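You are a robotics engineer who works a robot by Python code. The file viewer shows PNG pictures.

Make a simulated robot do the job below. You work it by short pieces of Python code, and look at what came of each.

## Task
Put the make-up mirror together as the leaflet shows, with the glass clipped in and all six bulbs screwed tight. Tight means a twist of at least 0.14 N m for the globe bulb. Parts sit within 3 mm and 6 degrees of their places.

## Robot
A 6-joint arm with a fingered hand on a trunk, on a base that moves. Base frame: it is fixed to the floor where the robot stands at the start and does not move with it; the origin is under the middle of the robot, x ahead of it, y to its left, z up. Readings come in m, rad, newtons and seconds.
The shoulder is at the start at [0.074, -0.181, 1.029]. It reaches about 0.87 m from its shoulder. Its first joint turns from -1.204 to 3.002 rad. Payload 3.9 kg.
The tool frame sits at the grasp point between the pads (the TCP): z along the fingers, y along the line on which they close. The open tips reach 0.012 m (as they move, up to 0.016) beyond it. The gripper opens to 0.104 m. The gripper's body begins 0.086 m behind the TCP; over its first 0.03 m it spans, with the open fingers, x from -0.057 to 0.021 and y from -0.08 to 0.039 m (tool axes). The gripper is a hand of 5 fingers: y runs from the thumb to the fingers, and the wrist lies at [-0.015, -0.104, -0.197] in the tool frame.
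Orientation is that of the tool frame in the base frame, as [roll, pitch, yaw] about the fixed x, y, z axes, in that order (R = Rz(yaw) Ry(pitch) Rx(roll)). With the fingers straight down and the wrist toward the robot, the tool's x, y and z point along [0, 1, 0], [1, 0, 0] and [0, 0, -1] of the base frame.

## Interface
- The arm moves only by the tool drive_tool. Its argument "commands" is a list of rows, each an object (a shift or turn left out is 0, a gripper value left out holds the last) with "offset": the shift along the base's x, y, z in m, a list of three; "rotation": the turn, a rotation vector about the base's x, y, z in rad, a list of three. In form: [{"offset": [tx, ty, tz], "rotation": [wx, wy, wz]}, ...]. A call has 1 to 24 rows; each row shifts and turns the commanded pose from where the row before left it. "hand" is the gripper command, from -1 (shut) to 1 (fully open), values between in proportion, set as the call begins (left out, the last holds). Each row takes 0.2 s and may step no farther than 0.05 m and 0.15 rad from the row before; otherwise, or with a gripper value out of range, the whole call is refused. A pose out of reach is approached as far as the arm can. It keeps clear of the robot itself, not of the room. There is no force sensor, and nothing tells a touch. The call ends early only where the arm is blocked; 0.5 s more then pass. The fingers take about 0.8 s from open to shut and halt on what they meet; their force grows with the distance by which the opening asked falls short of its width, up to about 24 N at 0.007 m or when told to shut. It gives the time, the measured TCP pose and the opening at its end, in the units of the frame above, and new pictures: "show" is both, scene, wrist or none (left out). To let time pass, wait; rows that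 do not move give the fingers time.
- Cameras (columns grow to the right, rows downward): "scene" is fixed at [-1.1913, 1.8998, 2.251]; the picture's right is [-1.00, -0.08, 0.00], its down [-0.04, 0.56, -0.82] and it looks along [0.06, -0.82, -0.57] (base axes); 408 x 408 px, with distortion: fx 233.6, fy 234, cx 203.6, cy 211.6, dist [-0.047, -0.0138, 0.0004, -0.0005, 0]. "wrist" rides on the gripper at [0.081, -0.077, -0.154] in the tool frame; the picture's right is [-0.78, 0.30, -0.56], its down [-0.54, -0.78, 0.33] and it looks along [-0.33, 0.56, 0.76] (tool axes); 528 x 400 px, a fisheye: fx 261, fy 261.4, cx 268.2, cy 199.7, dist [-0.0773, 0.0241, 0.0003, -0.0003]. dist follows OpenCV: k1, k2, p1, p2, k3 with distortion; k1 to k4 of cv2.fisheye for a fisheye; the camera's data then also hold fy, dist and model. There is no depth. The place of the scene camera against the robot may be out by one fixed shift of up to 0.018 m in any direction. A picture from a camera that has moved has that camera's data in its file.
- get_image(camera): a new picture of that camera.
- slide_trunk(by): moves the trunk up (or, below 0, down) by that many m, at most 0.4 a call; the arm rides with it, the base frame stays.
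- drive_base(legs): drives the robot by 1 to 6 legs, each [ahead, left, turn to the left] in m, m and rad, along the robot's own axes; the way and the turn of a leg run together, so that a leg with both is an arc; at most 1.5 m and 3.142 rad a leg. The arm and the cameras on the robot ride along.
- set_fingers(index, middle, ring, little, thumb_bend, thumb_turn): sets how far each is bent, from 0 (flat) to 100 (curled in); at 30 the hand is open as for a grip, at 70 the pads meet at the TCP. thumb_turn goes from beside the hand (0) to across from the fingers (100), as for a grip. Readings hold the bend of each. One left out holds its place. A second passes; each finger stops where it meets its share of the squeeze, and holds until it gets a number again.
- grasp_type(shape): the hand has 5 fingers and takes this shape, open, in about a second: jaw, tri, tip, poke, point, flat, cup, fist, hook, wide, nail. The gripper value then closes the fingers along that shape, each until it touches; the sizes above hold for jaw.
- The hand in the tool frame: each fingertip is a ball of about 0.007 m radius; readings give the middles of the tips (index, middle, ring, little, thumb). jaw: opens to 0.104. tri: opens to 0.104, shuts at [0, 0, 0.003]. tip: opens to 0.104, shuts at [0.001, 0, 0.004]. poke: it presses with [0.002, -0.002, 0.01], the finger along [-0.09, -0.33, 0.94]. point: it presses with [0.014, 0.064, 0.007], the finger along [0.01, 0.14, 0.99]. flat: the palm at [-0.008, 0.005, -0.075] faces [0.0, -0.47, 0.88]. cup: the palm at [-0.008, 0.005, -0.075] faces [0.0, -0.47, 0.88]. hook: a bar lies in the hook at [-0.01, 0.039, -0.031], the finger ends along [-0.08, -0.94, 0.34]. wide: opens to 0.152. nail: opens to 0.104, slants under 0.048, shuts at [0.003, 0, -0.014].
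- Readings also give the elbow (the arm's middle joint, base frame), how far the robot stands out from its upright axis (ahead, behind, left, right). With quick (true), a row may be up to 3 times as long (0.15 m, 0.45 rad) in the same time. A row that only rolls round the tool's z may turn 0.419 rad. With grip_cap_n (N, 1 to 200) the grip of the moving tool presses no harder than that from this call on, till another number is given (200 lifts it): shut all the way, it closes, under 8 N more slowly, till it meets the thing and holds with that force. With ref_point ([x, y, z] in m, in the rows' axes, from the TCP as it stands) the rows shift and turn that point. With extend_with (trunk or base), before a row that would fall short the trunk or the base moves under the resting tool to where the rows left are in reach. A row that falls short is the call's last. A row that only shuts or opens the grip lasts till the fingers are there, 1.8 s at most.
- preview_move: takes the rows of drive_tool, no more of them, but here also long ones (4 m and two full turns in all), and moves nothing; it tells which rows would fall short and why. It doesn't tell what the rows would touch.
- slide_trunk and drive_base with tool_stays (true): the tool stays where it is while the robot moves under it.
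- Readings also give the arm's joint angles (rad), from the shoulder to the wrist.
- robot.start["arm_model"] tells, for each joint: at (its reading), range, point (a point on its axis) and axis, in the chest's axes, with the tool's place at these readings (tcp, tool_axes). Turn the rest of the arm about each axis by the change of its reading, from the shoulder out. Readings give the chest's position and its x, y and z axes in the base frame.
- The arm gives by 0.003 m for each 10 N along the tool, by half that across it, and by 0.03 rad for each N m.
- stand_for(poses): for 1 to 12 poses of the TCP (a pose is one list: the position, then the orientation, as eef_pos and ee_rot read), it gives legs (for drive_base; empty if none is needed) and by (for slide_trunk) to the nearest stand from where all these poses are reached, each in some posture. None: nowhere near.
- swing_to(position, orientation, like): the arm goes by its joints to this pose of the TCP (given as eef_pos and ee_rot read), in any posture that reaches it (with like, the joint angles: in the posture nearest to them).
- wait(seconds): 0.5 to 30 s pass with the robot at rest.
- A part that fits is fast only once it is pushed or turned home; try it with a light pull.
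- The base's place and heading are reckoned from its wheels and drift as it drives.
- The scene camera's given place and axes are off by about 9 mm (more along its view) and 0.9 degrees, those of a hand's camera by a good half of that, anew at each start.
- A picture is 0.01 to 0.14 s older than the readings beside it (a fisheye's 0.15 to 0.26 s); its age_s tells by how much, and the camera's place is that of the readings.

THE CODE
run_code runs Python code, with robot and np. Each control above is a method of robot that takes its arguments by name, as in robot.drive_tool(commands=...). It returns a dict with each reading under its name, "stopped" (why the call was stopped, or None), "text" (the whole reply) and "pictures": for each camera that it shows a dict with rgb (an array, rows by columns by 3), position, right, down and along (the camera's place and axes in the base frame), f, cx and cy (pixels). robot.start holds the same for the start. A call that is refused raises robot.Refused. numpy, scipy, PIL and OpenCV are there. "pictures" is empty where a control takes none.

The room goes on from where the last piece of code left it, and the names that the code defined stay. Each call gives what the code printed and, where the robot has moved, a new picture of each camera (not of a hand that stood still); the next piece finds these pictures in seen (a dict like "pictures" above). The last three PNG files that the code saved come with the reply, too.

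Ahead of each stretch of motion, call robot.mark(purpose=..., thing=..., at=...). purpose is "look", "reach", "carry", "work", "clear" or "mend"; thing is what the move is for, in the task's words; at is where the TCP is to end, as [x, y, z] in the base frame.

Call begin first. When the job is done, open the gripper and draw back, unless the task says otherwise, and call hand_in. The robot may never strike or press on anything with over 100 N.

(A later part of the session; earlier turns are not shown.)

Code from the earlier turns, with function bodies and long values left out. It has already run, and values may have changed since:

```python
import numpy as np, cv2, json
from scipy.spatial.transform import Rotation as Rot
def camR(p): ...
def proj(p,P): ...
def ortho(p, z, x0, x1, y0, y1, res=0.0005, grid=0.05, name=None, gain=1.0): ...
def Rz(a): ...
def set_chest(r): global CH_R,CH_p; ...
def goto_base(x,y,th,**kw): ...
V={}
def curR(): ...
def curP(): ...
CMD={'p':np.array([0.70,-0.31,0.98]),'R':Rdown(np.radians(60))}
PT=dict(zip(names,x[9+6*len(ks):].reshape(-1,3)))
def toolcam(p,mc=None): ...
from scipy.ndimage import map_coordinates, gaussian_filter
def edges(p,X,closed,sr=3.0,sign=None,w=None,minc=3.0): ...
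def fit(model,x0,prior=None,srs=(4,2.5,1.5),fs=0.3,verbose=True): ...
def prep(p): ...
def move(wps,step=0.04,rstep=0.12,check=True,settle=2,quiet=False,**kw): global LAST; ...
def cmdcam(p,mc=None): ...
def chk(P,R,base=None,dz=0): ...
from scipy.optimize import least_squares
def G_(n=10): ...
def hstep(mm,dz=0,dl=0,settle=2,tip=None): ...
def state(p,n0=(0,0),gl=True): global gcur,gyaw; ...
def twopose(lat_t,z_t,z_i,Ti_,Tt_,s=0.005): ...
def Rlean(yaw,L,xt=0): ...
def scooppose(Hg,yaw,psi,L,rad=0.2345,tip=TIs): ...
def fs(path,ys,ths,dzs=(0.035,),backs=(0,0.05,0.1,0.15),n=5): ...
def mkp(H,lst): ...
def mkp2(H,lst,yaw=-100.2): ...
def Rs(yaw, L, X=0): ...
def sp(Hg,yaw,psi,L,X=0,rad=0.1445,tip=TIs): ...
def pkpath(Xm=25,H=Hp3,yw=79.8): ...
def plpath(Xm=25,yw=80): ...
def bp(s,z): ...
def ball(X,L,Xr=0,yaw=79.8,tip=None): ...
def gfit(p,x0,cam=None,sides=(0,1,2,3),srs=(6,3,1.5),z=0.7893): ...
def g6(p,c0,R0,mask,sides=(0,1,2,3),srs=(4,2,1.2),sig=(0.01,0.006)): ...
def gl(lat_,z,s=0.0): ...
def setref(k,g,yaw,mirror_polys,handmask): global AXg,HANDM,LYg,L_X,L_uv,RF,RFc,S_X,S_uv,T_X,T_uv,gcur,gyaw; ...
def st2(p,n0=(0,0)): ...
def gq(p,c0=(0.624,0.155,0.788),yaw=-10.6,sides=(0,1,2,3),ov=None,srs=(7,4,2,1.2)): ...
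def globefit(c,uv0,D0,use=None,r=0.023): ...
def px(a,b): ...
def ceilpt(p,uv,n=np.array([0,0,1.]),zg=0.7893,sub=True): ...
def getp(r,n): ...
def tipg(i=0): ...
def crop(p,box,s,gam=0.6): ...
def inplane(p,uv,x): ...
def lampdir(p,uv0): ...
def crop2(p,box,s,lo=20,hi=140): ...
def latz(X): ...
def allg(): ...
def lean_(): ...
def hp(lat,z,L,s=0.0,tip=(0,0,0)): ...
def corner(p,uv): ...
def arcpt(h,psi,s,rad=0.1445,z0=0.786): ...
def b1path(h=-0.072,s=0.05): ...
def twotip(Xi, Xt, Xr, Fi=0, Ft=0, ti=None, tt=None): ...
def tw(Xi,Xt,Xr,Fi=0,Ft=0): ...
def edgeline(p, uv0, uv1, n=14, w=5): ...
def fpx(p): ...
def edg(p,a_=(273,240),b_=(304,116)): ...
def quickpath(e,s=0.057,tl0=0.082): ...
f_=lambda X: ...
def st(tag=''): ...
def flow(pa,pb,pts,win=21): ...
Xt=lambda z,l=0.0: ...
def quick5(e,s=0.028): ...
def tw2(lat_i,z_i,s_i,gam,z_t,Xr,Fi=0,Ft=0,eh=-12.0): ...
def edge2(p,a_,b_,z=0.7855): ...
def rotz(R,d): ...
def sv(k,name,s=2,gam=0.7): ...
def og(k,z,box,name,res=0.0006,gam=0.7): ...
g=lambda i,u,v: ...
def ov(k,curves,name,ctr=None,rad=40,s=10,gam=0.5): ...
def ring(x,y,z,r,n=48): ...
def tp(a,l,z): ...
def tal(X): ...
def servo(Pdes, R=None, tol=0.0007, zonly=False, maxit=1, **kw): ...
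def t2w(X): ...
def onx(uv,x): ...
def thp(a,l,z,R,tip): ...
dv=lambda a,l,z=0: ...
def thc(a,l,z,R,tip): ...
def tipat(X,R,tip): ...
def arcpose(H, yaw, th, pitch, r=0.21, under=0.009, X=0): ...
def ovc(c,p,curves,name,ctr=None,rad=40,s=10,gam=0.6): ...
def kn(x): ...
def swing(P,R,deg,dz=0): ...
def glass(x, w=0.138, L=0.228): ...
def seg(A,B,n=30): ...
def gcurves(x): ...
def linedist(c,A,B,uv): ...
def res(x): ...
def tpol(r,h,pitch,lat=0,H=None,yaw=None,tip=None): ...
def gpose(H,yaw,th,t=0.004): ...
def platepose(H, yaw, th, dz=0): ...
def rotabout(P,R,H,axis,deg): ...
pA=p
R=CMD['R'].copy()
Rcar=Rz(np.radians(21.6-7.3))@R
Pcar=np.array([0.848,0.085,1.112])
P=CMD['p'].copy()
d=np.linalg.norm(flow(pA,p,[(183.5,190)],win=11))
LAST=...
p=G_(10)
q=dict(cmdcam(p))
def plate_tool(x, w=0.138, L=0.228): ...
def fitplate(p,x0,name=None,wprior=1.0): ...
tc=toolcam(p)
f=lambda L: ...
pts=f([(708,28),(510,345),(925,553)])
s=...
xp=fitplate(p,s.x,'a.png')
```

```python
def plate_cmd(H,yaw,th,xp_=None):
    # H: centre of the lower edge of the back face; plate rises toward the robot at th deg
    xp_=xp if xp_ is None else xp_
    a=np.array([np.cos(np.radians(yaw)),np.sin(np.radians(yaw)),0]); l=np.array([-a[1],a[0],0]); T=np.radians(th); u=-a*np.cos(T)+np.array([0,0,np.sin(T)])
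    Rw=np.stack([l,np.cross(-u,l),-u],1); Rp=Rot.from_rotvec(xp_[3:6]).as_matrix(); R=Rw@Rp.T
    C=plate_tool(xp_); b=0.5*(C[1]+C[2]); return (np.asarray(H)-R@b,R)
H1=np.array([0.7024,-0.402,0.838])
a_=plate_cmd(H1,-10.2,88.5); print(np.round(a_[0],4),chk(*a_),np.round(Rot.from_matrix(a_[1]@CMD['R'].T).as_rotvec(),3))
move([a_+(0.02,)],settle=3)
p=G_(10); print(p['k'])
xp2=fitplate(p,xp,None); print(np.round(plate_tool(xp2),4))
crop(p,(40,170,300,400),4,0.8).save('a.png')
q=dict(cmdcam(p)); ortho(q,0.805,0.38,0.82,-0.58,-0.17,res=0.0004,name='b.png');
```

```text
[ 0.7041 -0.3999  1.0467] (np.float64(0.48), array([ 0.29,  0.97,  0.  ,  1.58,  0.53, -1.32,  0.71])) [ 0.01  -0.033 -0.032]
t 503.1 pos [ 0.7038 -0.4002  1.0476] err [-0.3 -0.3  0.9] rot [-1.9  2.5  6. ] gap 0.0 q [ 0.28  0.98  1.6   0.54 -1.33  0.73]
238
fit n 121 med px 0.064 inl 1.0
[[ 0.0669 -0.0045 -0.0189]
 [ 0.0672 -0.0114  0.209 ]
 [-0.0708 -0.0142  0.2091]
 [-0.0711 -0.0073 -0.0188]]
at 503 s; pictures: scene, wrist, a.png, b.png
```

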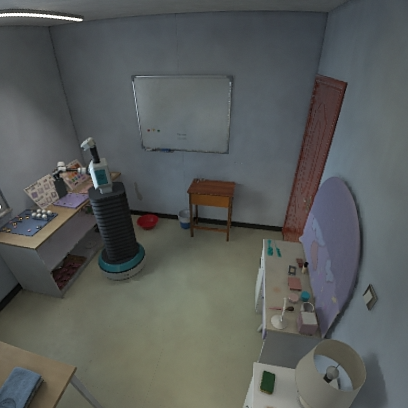

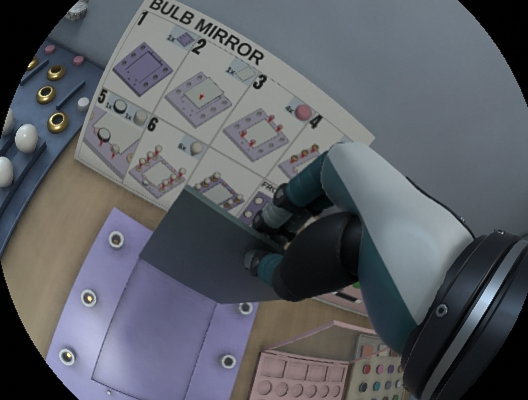

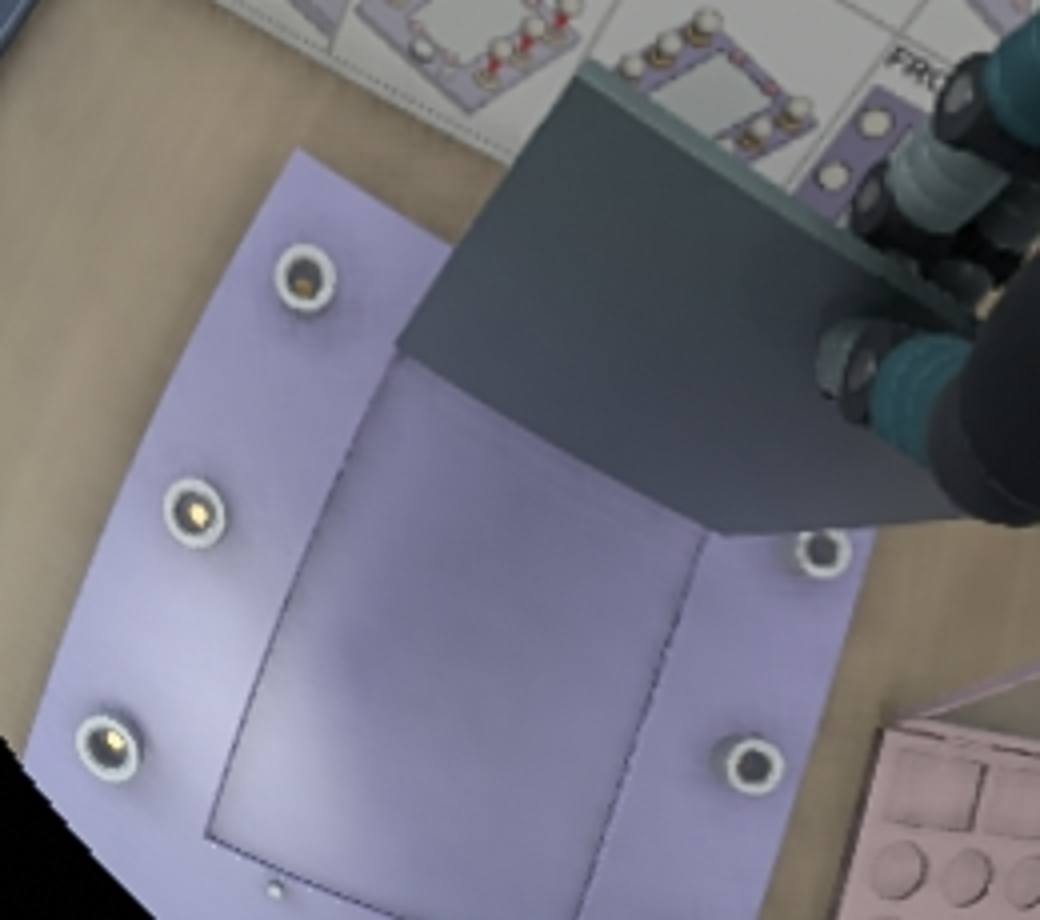

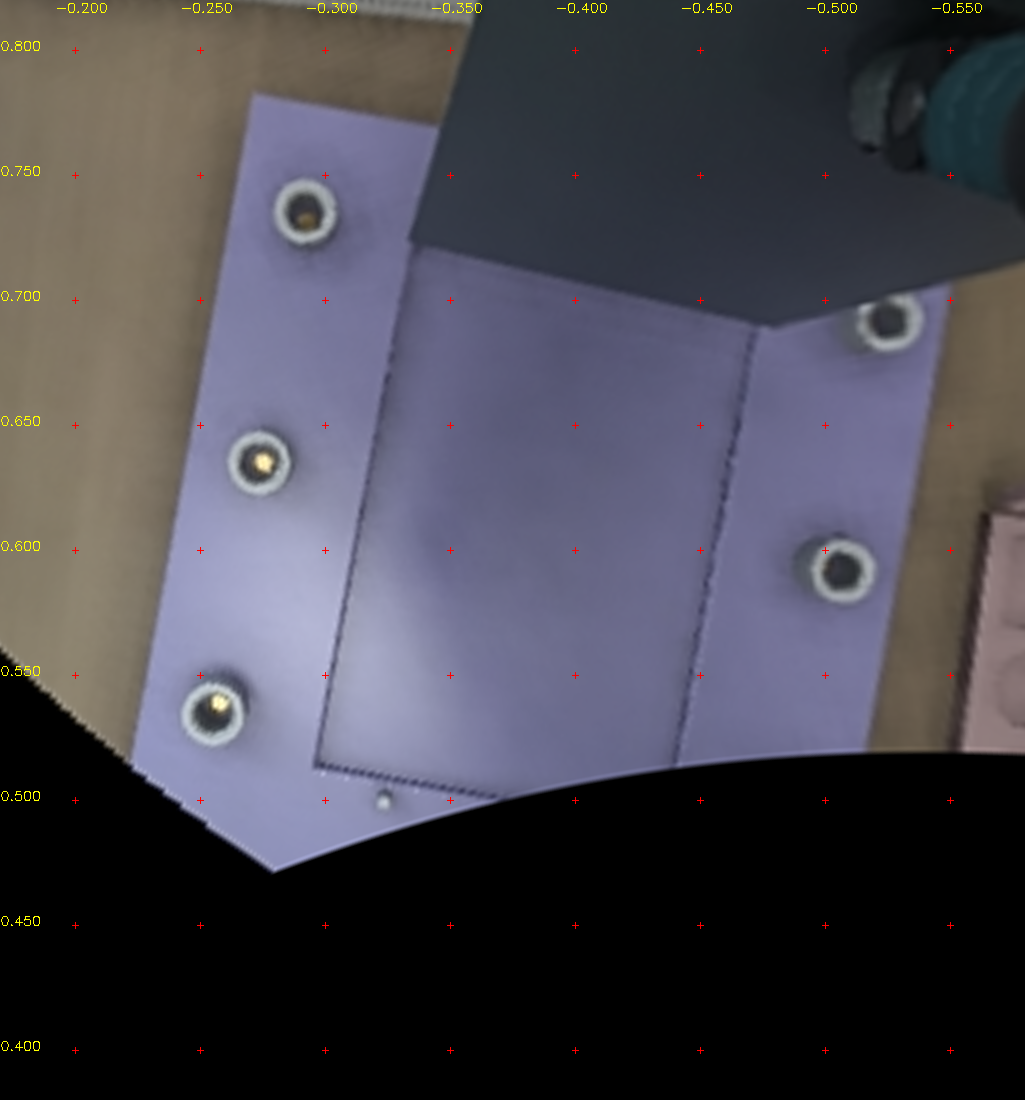

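```python
def fr(F,u,v,h=0.0):
    u,v,h=np.broadcast_arrays(np.asarray(u,float),np.asarray(v,float),np.asarray(h,float)); c,s_=np.cos(F[3]),np.sin(F[3])
    return np.stack([F[0]+c*u-s_*v,F[1]+s_*u+c*v,F[2]+h],-1)
def fring(F,u,v,h,r,n=36):
    t=np.linspace(0,2*np.pi,n,endpoint=False); return fr(F,u+r*np.cos(t),v+r*np.sin(t),h)
def fseg(F,a,b,h=0,n=40):
    t=np.linspace(0,1,n); return fr(F,a[0]+(b[0]-a[0])*t,a[1]+(b[1]-a[1])*t,h)
def darkline(c,X,sr=2.5):
    uv=proj(c,X); t=np.gradient(uv,axis=0); t/=np.linalg.norm(t,axis=1)[:,None]; n=np.stack([t[:,1],-t[:,0]],1)
    g=gaussian_filter(c['rgb'].mean(2),0.5); ss=np.arange(-sr-1.5,sr+1.51,0.125); prof=0
    for o in (-2,-1,0,1,2):
        q=uv[:,None]+o*t[:,None]+ss[None,:,None]*n[:,None]; prof=prof+map_coordinates(g,[q[...,1],q[...,0]],order=1,mode='nearest')/5
    d=0.5*(prof[:,24:]+prof[:,:-24])-prof[:,12:-12]; s2=ss[12:-12]; k=d.argmax(1); stg=d[np.arange(len(k)),k]
    ok=(stg>3)&(k>0)&(k<len(s2)-1)&(uv[:,1]<396)&(uv[:,1]>3)&(uv[:,0]>3)&(np.hypot(uv[:,0]-268,uv[:,1]-200)<266)
    return np.where(ok)[0],(uv+s2[k][:,None]*n)[ok],n[ok]
views=[cmdcam(V[237]),cmdcam(V[238])]
# params: F(4), a,b recess halves, us(offset),du,vs,hs,ro,ri, vf, uf1, uf0, view2 shift(3), rot(3)
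x=np.r_[0.6145,-0.386,0.805,np.radians(-10.2),0.115,0.071,0.0,0.098,0.1135,0.016,0.012,0.0075,0.143,0.145,-0.186,np.zeros(6)]
socks={0:[(-1,1),(0,1),(1,1),(-1,-1),(0,-1)],1:[(-1,1),(0,1),(1,1),(0,-1)]}
def curves(x,i):
    F=x[:4]; a,b,us,du,vs,hs,ro,ri,vf,uf1,uf0=x[4:15]; out=[]
    out+= [('d',fseg(F,(-a+0.005,b),(0.05,b))),('d',fseg(F,(-a+0.005,-b),(0.05,-b))),('d',fseg(F,(-a,b-0.004),(-a,-b+0.004)))]
    for iu,iv in socks[i]: out+=[('c',fring(F,us+iu*du,iv*vs,hs,ro)),('c',fring(F,us+iu*du,iv*vs,hs,ri))]
    out+=[('e',fseg(F,(uf0+0.005,vf),(uf1-0.005,vf))),('e',fseg(F,(uf1,vf-0.005),(uf1,0.085),n=15)),('e',fseg(F,(-0.1,-vf),(0.07,-vf)))]
    if i==0: out+=[('e',fseg(F,(uf0,vf-0.005),(uf0,0.0),n=20))]
    return out
def camx(x,i):
    if i==0: return views[0]
    q=dict(views[1]); R=Rot.from_rotvec(x[18:21]).as_matrix()@camR(q); q.update(position=q['position']+x[15:18],right=R[:,0],down=R[:,1],along=R[:,2]); return q
for sr in (3,2,1.3):
    E=[]
    for i in (0,1):
        c=camx(x,i); e=[]
        for kind,X in curves(x,i):
            if kind=='d': e.append(darkline(c,X,sr))
            else: e.append(edges(c,X,kind=='c',sr if kind=='e' else min(sr,1.8))[:3])
        E.append(e)
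    def f_(x):
        r=[]
        for i in (0,1):
            c=camx(x,i)
            for (kind,X),(ii,e,n) in zip(curves(x,i),E[i]):
                if len(ii): r.append(np.sum((proj(c,X[ii])-e)*n,1)/0.25)
        r=np.concatenate(r); r=np.sign(r)*np.sqrt(np.log1p(r*r))
        return np.r_[r,x[15:18]/0.0005,x[18:21]/0.003]
    s=least_squares(f_,x,x_scale=0.001); x=s.x
print(np.round(x[:4],4),np.degrees(x[3]),np.round(x[4:15]*1000,1),np.round(x[15:]*1000,1))
cov=np.linalg.inv(s.jac.T@s.jac); print(np.round(np.sqrt(np.diag(cov))[:15]*1000,2))
FM=x.copy()
ovc(camx(x,1),V[238],[X for k_,X in curves(x,1)],'a.png',ctr=(155,300),rad=110,s=5);
```

```text
[ 0.619  -0.3878  0.8029 -0.1796] -10.288627261480663 [ 120.6   70.7   -4.7   97.9  113.7   18.8   11.9    7.4  144.9  140.5 -189.5] [ 0.5 -1.   0.5  2.6  2.   3.7]
[251.46  45.68   3.39   0.29 255.61   0.53 255.57   0.73   0.84   0.28   0.09   0.06   1.08 255.53 255.63]
at 503 s; pictures: a.png
```

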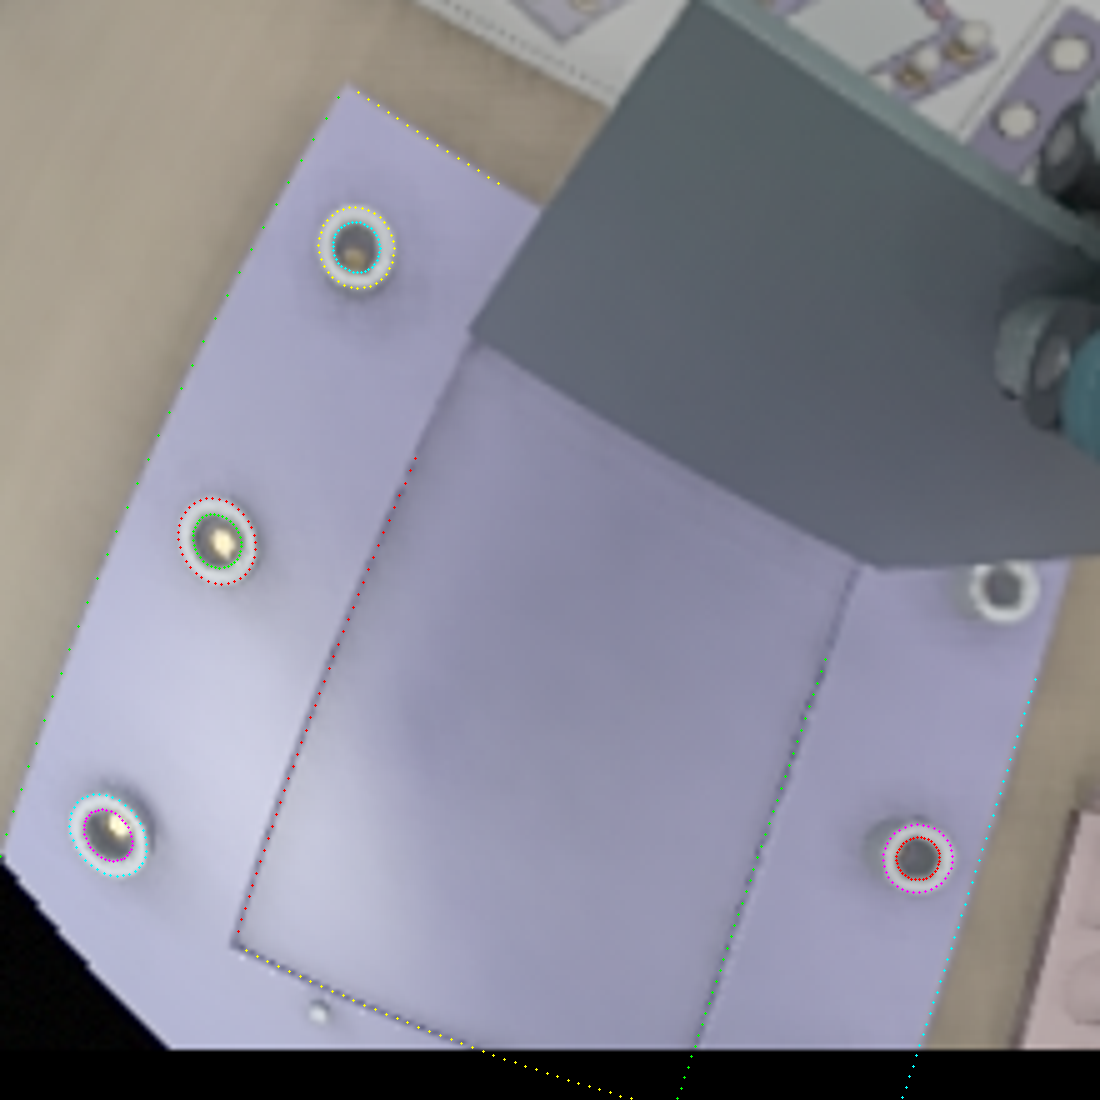

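```python
F=np.array([*(FM[:2]+FM[6]*np.array([np.cos(FM[3]),np.sin(FM[3])])),FM[2],FM[3]]); print(F)
def fuv(X,F_=None):
    F_=F if F_ is None else F_; X=np.asarray(X); d=X[...,:2]-F_[:2]; c,s_=np.cos(F_[3]),np.sin(F_[3])
    return np.round(np.stack([d[...,0]*c+d[...,1]*s_,-d[...,0]*s_+d[...,1]*c,X[...,2]-F_[2]],-1)*1000,1)
xp=xp2; print(fuv(CMD['p']+plate_tool(xp)@CMD['R'].T))
yf=np.degrees(F[3])
xm=xp.copy(); xm[5]=0.3*xp[5]
a_=plate_cmd(fr(F,0.094,0,0.008),yf,87.5,xm)
move([a_+(0.01,)],settle=3)
p=G_(10); print(p['k'])
xp2=fitplate(p,xp,None); print(np.round(plate_tool(xp2),4)); print(fuv(CMD['p']+plate_tool(xp2)@CMD['R'].T))
cc=cmdcam(p); C=CMD['p']+plate_tool(xp2)@CMD['R'].T
ovc(cc,p,[fseg(F,(-0.1,0.0707),(0.116,0.0707)),fseg(F,(-0.1,-0.0707),(0.116,-0.0707)),seg(C[1],C[2],20)],'a.png',ctr=(180,290),rad=62,s=9);
```

```text
[ 0.6144 -0.387   0.8029 -0.1796]
[[ 87.2  70.1 263.3]
 [ 90.1  73.2  35.3]
 [ 83.3 -64.7  33.4]
 [ 80.4 -67.7 261.3]]
t 504.8 pos [ 0.7057 -0.4019  1.0226] err [ 1.1 -0.7  2.2] rot [-1.  -2.4  0.7] gap 0.0 q [ 0.21  0.96  1.59  0.49 -1.23  0.72]
239
fit n 111 med px 0.077 inl 0.99
[[ 0.0671 -0.0049 -0.0183]
 [ 0.0667 -0.0202  0.2092]
 [-0.0713 -0.0203  0.209 ]
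 [-0.0709 -0.005  -0.0185]]
[[ 84.7  69.2 235.2]
 [ 86.3  68.5   7.2]
 [ 87.  -69.5   7.6]
 [ 85.4 -68.8 235.6]]
at 505 s; pictures: scene, wrist, a.png
```

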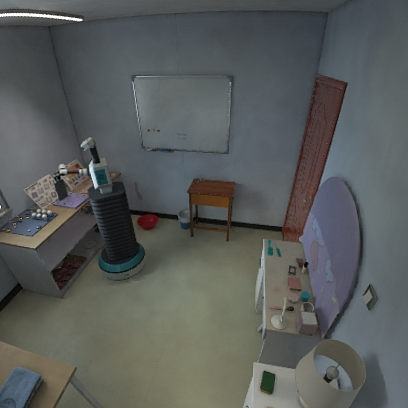

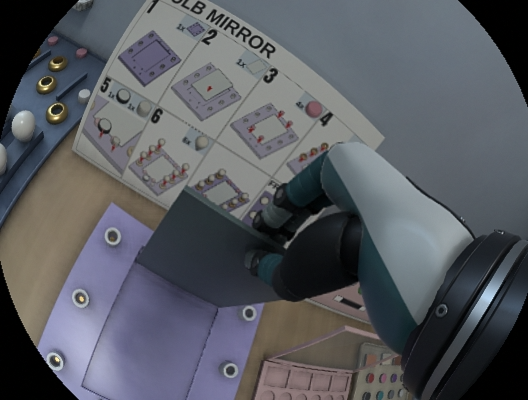

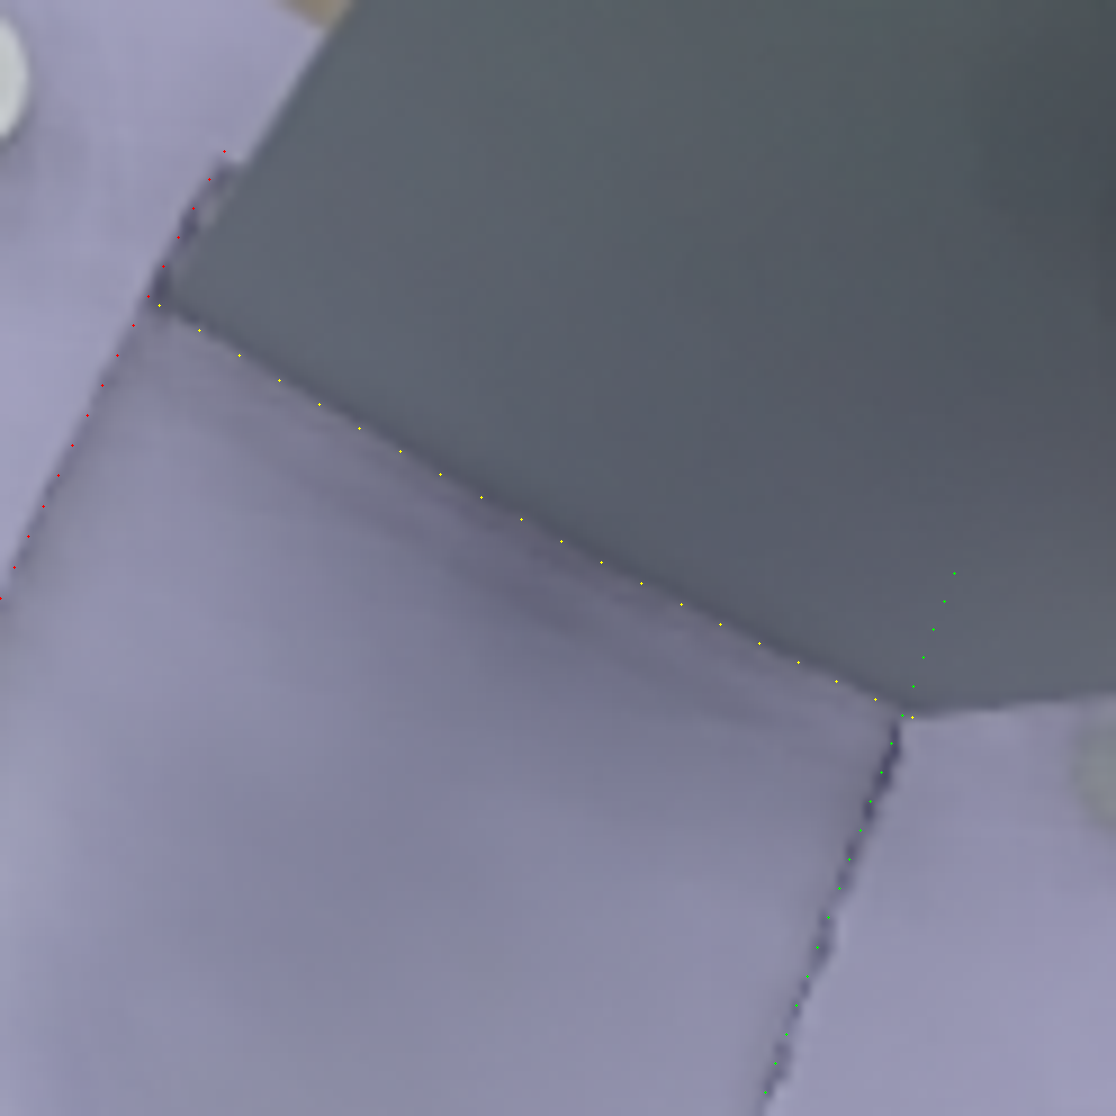

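```python
fu=np.array([np.cos(F[3]),np.sin(F[3]),0]); fv=np.array([-fu[1],fu[0],0])
xp=xp2; P=CMD['p'].copy(); pA=p
move([(P+fu*0.0175+[0,0,-0.002],None,0.009),(P+fu*0.0185+[0,0,-0.0112],None,0.0035)],settle=3)
p=G_(10); print(p['k'],LAST['fingertips'][0],LAST['fingertips'][4])
xp2=fitplate(p,xp,None); print(np.round(plate_tool(xp2),4)); print(fuv(CMD['p']+plate_tool(xp2)@CMD['R'].T))
cc=cmdcam(p); C=CMD['p']+plate_tool(xp2)@CMD['R'].T
ovc(cc,p,[fseg(F,(-0.1,0.0707),(0.116,0.0707)),fseg(F,(-0.1,-0.0707),(0.116,-0.0707)),seg(C[1],C[2],20)],'a.png',ctr=(180,290),rad=62,s=9);
```

```text
t 506.5 pos [ 0.724  -0.4048  1.0146] err [ 1.2 -0.3  5.4] rot [-4.  -8.  -1.2] gap 0.0003 q [ 0.32  0.88  1.47  0.45 -1.21  0.62]
240 [0.0124, 0.0012, 0.0018] [0.002, -0.012, 0.0022]
fit n 116 med px 0.09 inl 0.98
[[ 0.0683 -0.0054 -0.0218]
 [ 0.0761 -0.022   0.2054]
 [-0.0618 -0.0215  0.2102]
 [-0.0696 -0.005  -0.017 ]]
[[102.4  70.4 227.5]
 [102.6  77.9  -0.4]
 [104.3 -60.   -4.9]
 [104.  -67.6 222.9]]
at 507 s; pictures: scene, wrist, a.png
```

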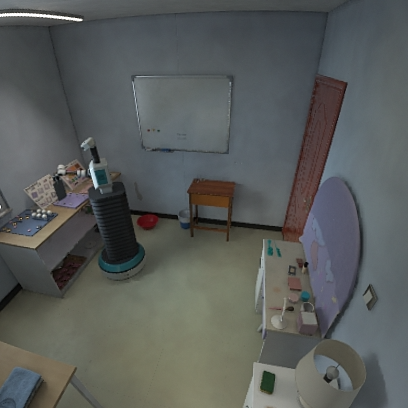

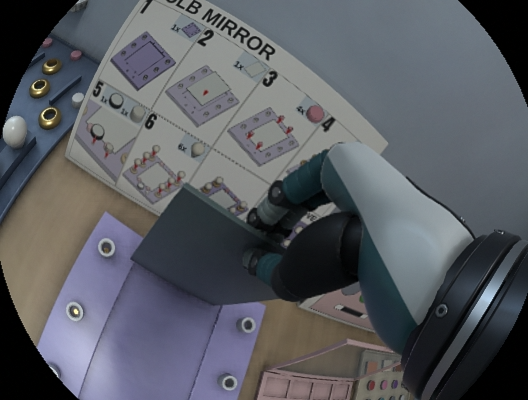

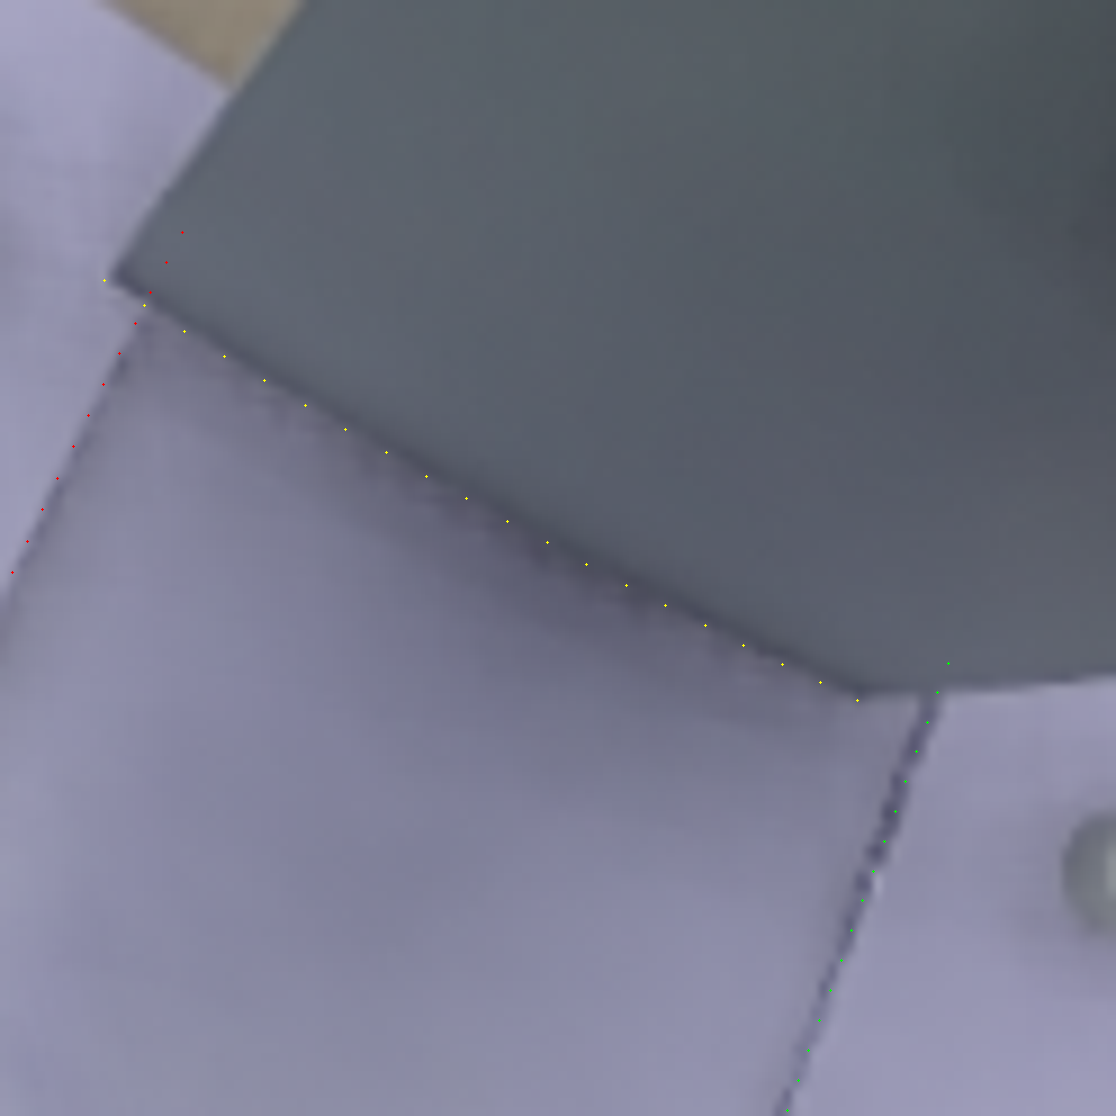

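```python
robot.mark(purpose='mend',thing='glass (left corner on the rim)',at=list(map(float,CMD['p']-fv*0.003)))
xp=xp2; P=CMD['p'].copy()
move([(P+[0,0,0.0046],None,0.0046),(P+[0,0,0.0046]-fv*0.0095+fu*0.002,None,0.004)],settle=3)
p=G_(10); print(p['k'],LAST['fingertips'][0],LAST['fingertips'][4])
xp2=fitplate(p,xp,None); print(np.round(plate_tool(xp2),4)); print(fuv(CMD['p']+plate_tool(xp2)@CMD['R'].T))
cc=cmdcam(p); C=CMD['p']+plate_tool(xp2)@CMD['R'].T
ovc(cc,p,[fseg(F,(-0.1,0.0707),(0.116,0.0707)),fseg(F,(-0.1,-0.0707),(0.116,-0.0707)),seg(C[1],C[2],20)],'a.png',ctr=(180,290),rad=62,s=9);
```

```text
t 508.0 pos [ 0.722  -0.4128  1.0167] err [-1.1  1.4  2.9] rot [-0.6 -5.5  0.7] gap 0.0004 q [ 0.3   0.92  1.47  0.48 -1.2   0.62]
241 [0.0124, 0.0012, 0.0018] [0.0007, -0.0112, 0.0021]
fit n 117 med px 0.116 inl 0.98
[[ 0.0672 -0.0105 -0.0302]
 [ 0.0837 -0.0359  0.1957]
 [-0.053  -0.0215  0.2074]
 [-0.0696  0.0039 -0.0186]]
[[ 98.7  59.7 240.1]
 [ 90.   75.9  12.9]
 [106.  -60.8   2.5]
 [114.7 -77.  229.8]]
at 508 s; pictures: scene, wrist, a.png
```

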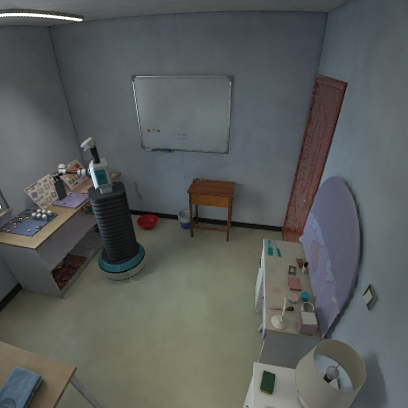

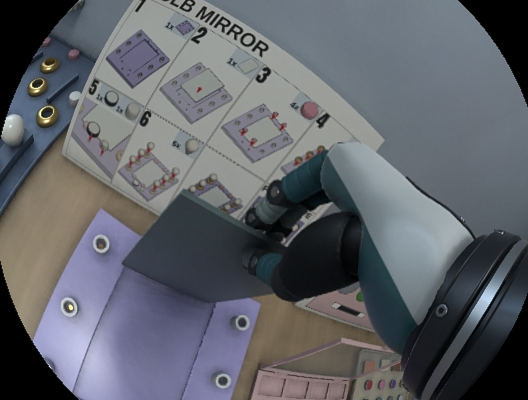

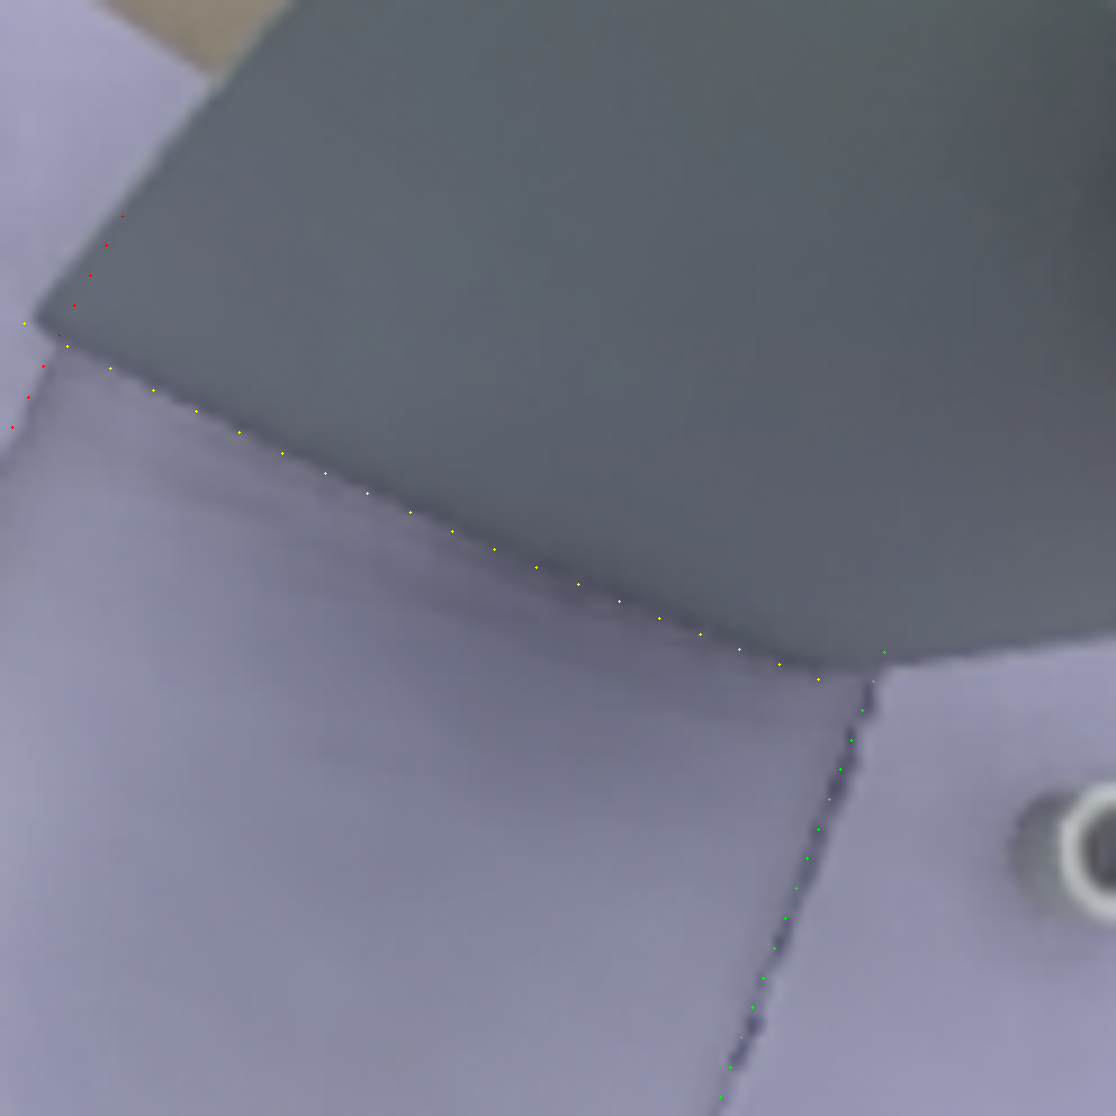

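```python
P=CMD['p'].copy()
move([(P+[0,0,0.003]+fv*0.0085,None,0.0045),(P+[0,0,0.012]+fv*0.0088,None,0.0045)],settle=5)
p=G_(10); print(p['k'],LAST['fingertips'][0],LAST['fingertips'][4])
x0=xp.copy(); x0[4]=0.0; x0[5]=0
best_=None
for a5 in (-0.06,0,0.06):
  for a4 in (-0.02,0.0,0.03):
    x0[4]=a4; x0[5]=a5
    import io,contextlib
    with contextlib.redirect_stdout(io.StringIO()): xx=fitplate(p,x0,None)
    sc=np.sum(np.abs(fit.s.fun)<1.5)
    if best_ is None or sc>best_[0]: best_=(sc,xx)
print(best_[0]); xp2=fitplate(p,best_[1],'b.png'); print(np.round(plate_tool(xp2),4)); print(fuv(CMD['p']+plate_tool(xp2)@CMD['R'].T))
cc=cmdcam(p); C=CMD['p']+plate_tool(xp2)@CMD['R'].T
F[2]=0.8055
ovc(cc,p,[fseg(F,(-0.1,0.0707),(0.116,0.0707)),fseg(F,(-0.1,-0.0707),(0.116,-0.0707)),seg(C[1],C[2],20)],'a.png',ctr=(180,290),rad=62,s=9);
```

```text
t 510.3 pos [ 0.7244 -0.4067  1.0257] err [-0.2 -1.1 -0.1] rot [-2.2 -3.2  0.7] gap 0.0005 q [ 0.33  0.9   1.48  0.47 -1.24  0.62]
242 [0.009, 0.0025, 0.0032] [0.0022, -0.0113, 0.0019]
120
fit n 121 med px 0.081 inl 0.99
[[ 0.0681 -0.0108 -0.0231]
 [ 0.0791 -0.0286  0.2039]
 [-0.0582 -0.0171  0.2115]
 [-0.0692  0.0007 -0.0156]]
[[ 98.9  69.4 245. ]
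 [ 97.9  80.1  17.3]
 [110.8 -57.1  10.8]
 [111.7 -67.8 238.5]]
at 510 s; pictures: scene, wrist, b.png, a.png
```

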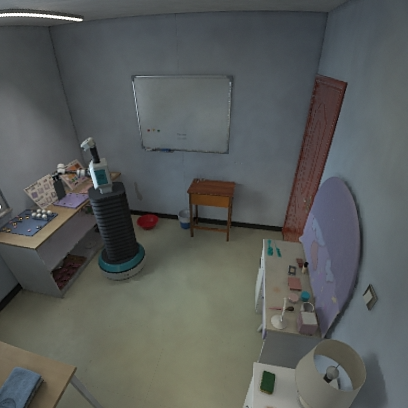

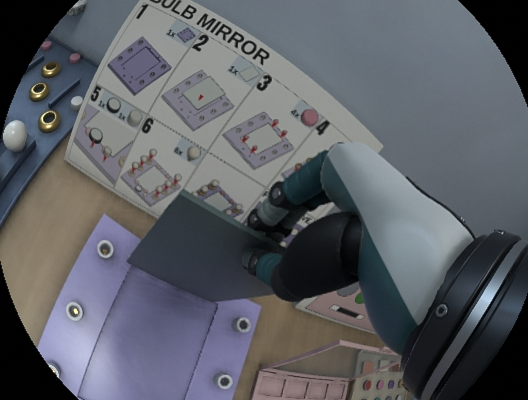

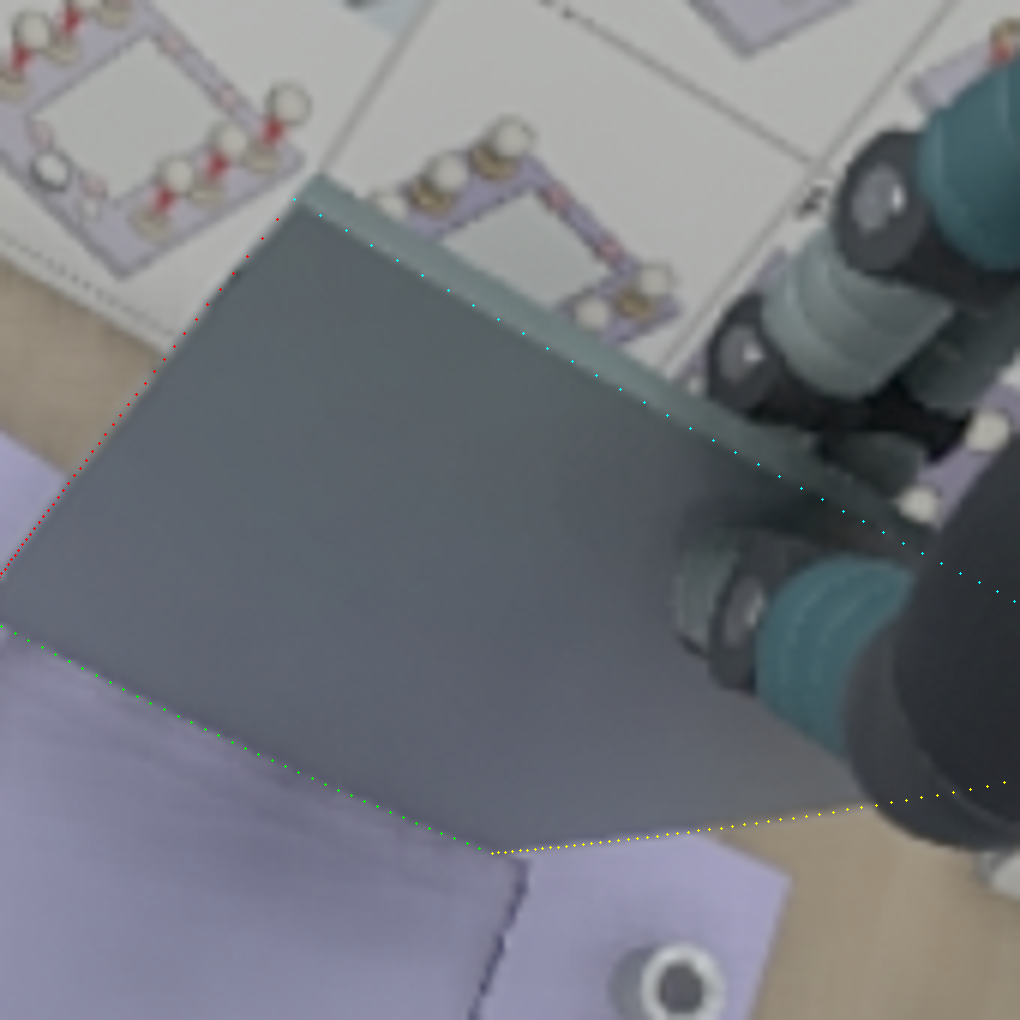

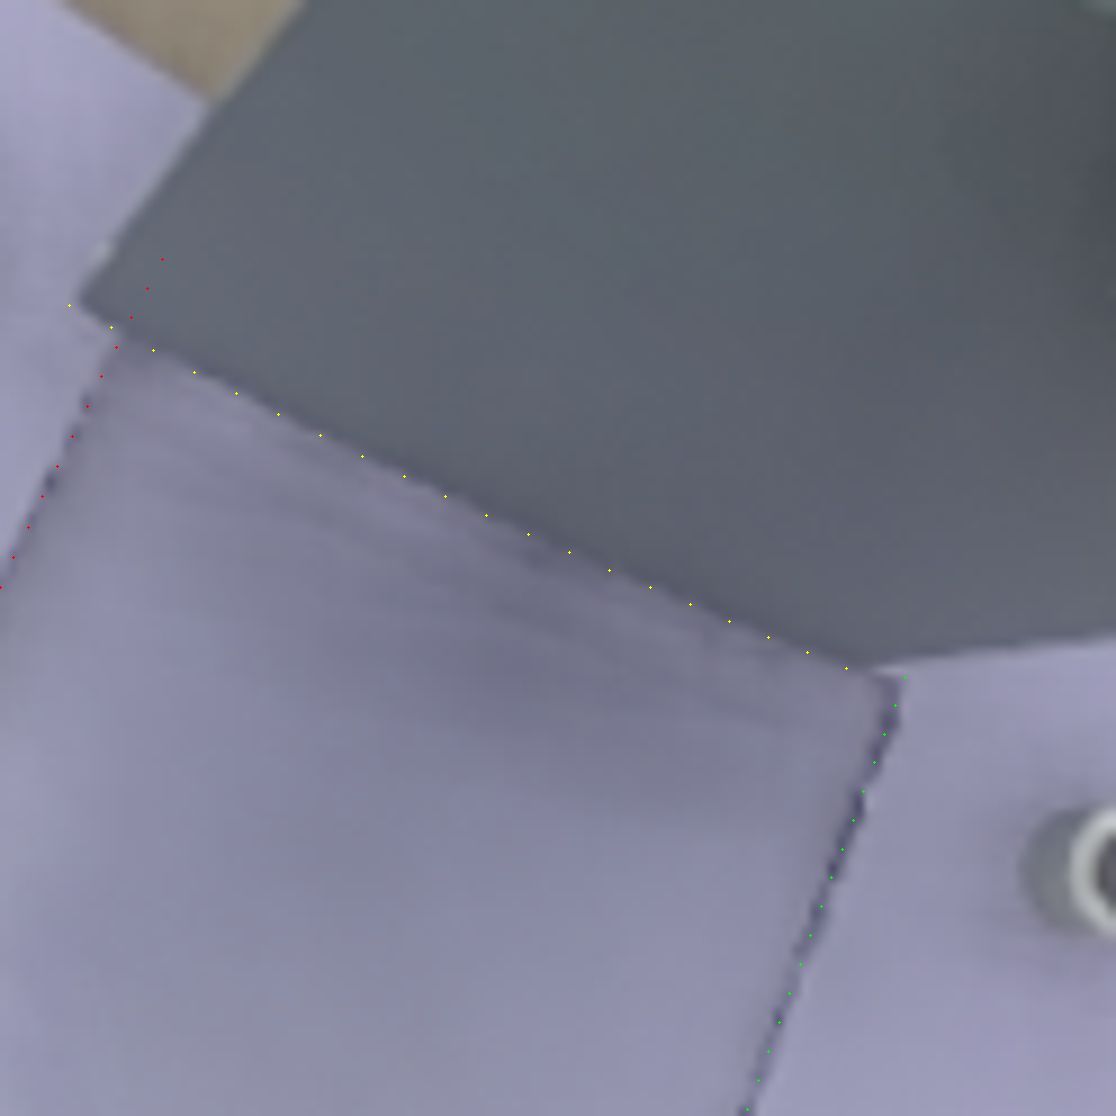

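```python
def fitplate(p,x0,name=None,wprior=1.0):
    tc=prep(toolcam(p))
    def cur(x):
        C=plate_tool(x); return [seg(C[0],C[1],50),seg(C[1],C[2],40),seg(C[2],C[3],60),seg(C[0],C[3],50)]
    t=lambda n,a,b: (np.linspace(0,1,n)>=a)&(np.linspace(0,1,n)<=b)
    def model(x):
        c=cur(x); return [(tc,c[0],False,dict(use=t(50,0.03,0.97),w=WL)),(tc,c[1],False,dict(use=t(40,0.04,0.96))),(tc,c[2],False,dict(use=t(60,0.03,0.45))),(tc,c[3],False,dict(use=t(50,0.02,0.3)))]
    def prior(x):
        R=Rot.from_rotvec(x[3:6]).as_matrix(); th=np.array(LAST['fingertips'][4]); return np.array([((th-x[:3])@R[:,1]+0.0041)/0.0005*wprior])
    x=fit(model,x0,prior,srs=(3,2,1.2),verbose=False)
    if name: ovc(tc,p,cur(x),name,ctr=(205,245),rad=90,s=6)
    return x
WL=None
def fitplate_multi(p,xs,name=None):
    b=None
    for a5 in (-0.06,0,0.06):
      for a4 in (-0.03,0.0,0.03):
        x0=xs.copy(); x0[4]+=a4; x0[5]+=a5
        xx=fitplate(p,x0,None); sc=np.sum(np.abs(fit.s.fun)<1.5)
        if b is None or sc>b[0]: b=(sc,xx)
    return fitplate(p,b[1],name)
xp=xp2.copy()
a_=plate_cmd(fr(F,0.099,0.0015,0.0055),yf,89.5,xp); print(np.round(a_[0]-CMD['p'],4),np.round(Rot.from_matrix(a_[1]@CMD['R'].T).as_rotvec(),3))
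P=CMD['p'].copy(); Rm_=Rot.from_rotvec(0.5*Rot.from_matrix(a_[1]@CMD['R'].T).as_rotvec()).as_matrix()@CMD['R']
move([(0.5*(P+a_[0])+[0,0,0.001],Rm_),a_],rstep=0.03,settle=4)
p=G_(10); print(p['k'],LAST['fingertips'][0],LAST['fingertips'][4])
xp2=fitplate_multi(p,xp); print(np.round(plate_tool(xp2),4)); print(fuv(CMD['p']+plate_tool(xp2)@CMD['R'].T))
cc=cmdcam(p); C=CMD['p']+plate_tool(xp2)@CMD['R'].T
ovc(cc,p,[fseg(F,(-0.1,0.0707),(0.116,0.0707)),fseg(F,(-0.1,-0.0707),(0.116,-0.0707)),seg(C[1],C[2],20)],'a.png',ctr=(175,290),rad=62,s=9);
```

```text
[-0.0081  0.0006 -0.0056] [-0.048 -0.002 -0.093]
t 512.0 pos [ 0.7169 -0.406   1.0207] err [ 0.4 -1.1  0.6] rot [ 3.2 -1.7  0.4] gap 0.001 q [ 0.33  0.85  1.5   0.33 -1.31  0.7 ]
243 [0.005, 0.0032, 0.0045] [0.0022, -0.0113, 0.0019]
[[ 0.0662  0.0111 -0.0214]
 [ 0.0671 -0.0098  0.2056]
 [-0.0676 -0.0396  0.2034]
 [-0.0685 -0.0187 -0.0236]]
[[118.7  66.7 233.8]
 [116.7  56.9   6. ]
 [ 75.2 -74.6  12. ]
 [ 77.2 -64.8 239.8]]
at 512 s; pictures: scene, wrist, a.png
```

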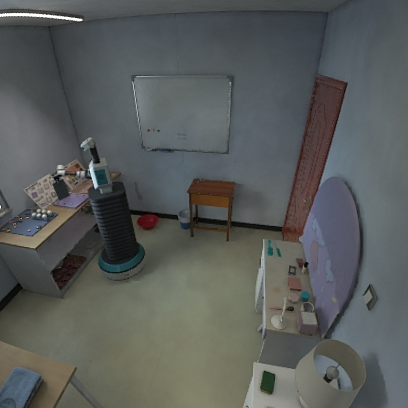

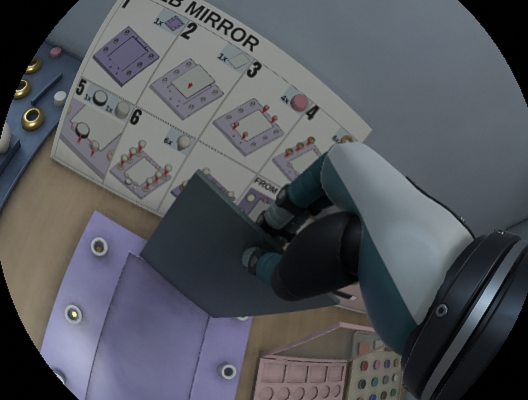

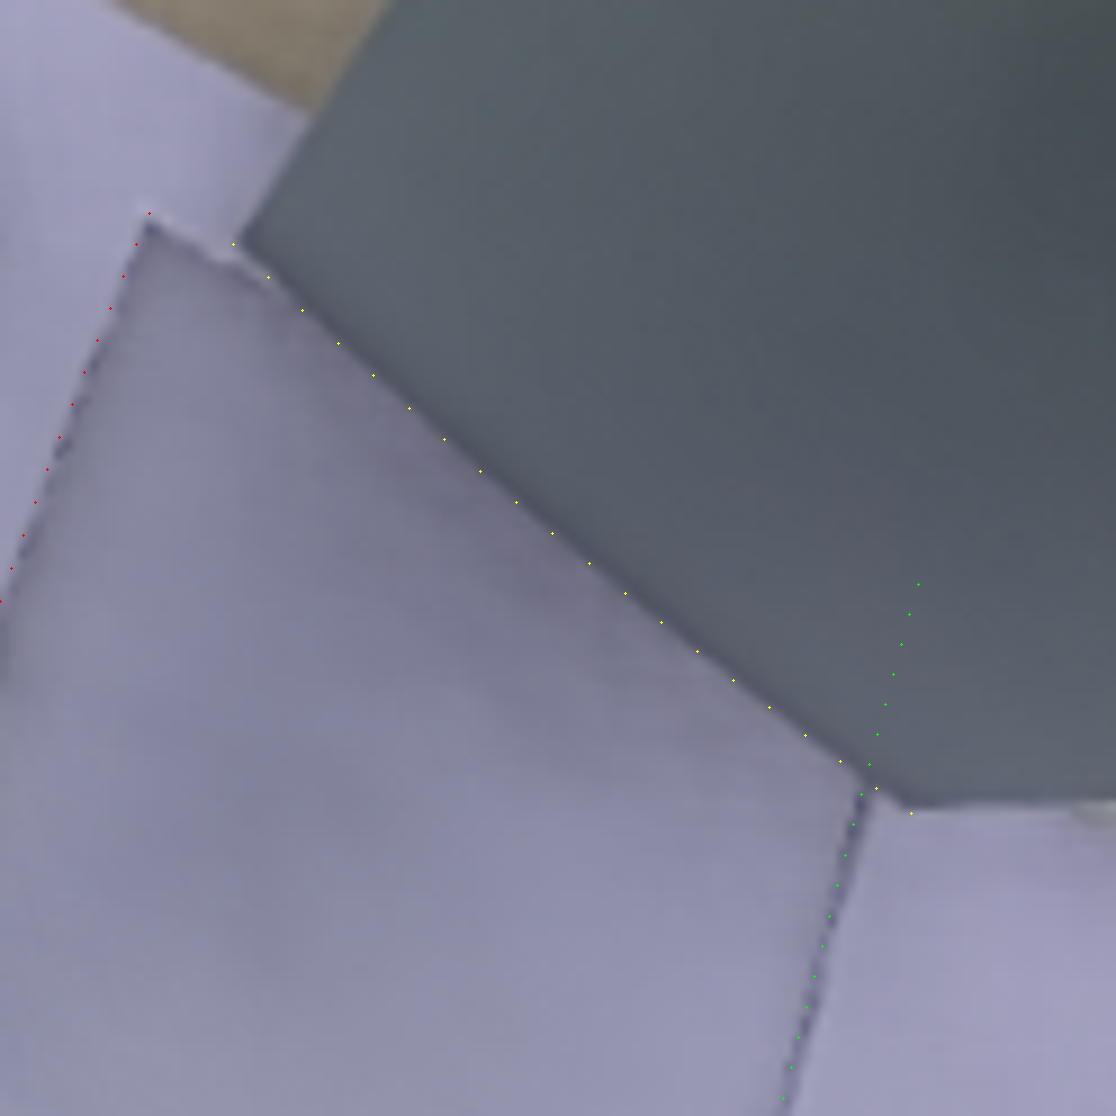

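```python
xq=xp2.copy()
for i in range(4):
    r=robot.get_image(camera='wrist'); q=dict(V[243]); q['rgb']=r['pictures']['wrist']['rgb'].astype(np.float32); q.pop('_g',None)
    xq=fitplate(q,xq); print(r['text'][:60].replace('\n',' '),fuv(CMD['p']+plate_tool(xq)@CMD['R'].T)[1:3].ravel())
```

```text
taken [116.7  56.9   5.9  75.1 -74.6  11.9]
taken [116.8  56.9   5.9  75.2 -74.6  11.9]
taken [116.7  56.9   5.9  75.2 -74.5  11.9]
taken [116.7  56.9   5.9  75.2 -74.6  11.9]
at 512 s; pictures: none, as the robot has not moved
```

```python
xp=xq.copy()
a_=plate_cmd(fr(F,0.084,0.0006,0.0055),yf-12,89.5,xp); print(np.round(a_[0]-CMD['p'],4),np.round(Rot.from_matrix(a_[1]@CMD['R'].T).as_rotvec(),3))
move([a_+(0.005,)],rstep=0.035,settle=3)
p=G_(6); print(p['k'],LAST['fingertips'][0],LAST['fingertips'][4])
xp2=fitplate_multi(p,xp); print(np.round(plate_tool(xp2),4)); print(fuv(CMD['p']+plate_tool(xp2)@CMD['R'].T))
cc=cmdcam(p); C=CMD['p']+plate_tool(xp2)@CMD['R'].T
ovc(cc,p,[fseg(F,(-0.1,0.0707),(0.116,0.0707)),fseg(F,(-0.1,-0.0707),(0.116,-0.0707)),seg(C[1],C[2],20)],'a.png',ctr=(175,290),rad=62,s=9);
```

```text
[-0.0151  0.0043 -0.0031] [ 0.038 -0.022  0.097]
t 513.5 pos [ 0.7013 -0.3984  1.0176] err [-0.1  2.2  0.6] rot [-0.6 -2.2 -0.2] gap 0.001 q [ 0.16  0.98  1.62  0.47 -1.19  0.76]
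244 [0.0047, 0.0025, 0.0034] [-0.0002, -0.0115, 0.0016]
[[ 0.0663  0.0074 -0.0172]
 [ 0.0657 -0.0155  0.2096]
 [-0.0701 -0.0398  0.2069]
 [-0.0696 -0.0169 -0.02  ]]
[[ 93.1  68.5 229. ]
 [ 93.1  66.7   1. ]
 [ 69.9 -69.4   2.1]
 [ 69.8 -67.5 230.1]]
at 514 s; pictures: scene, wrist, a.png
```

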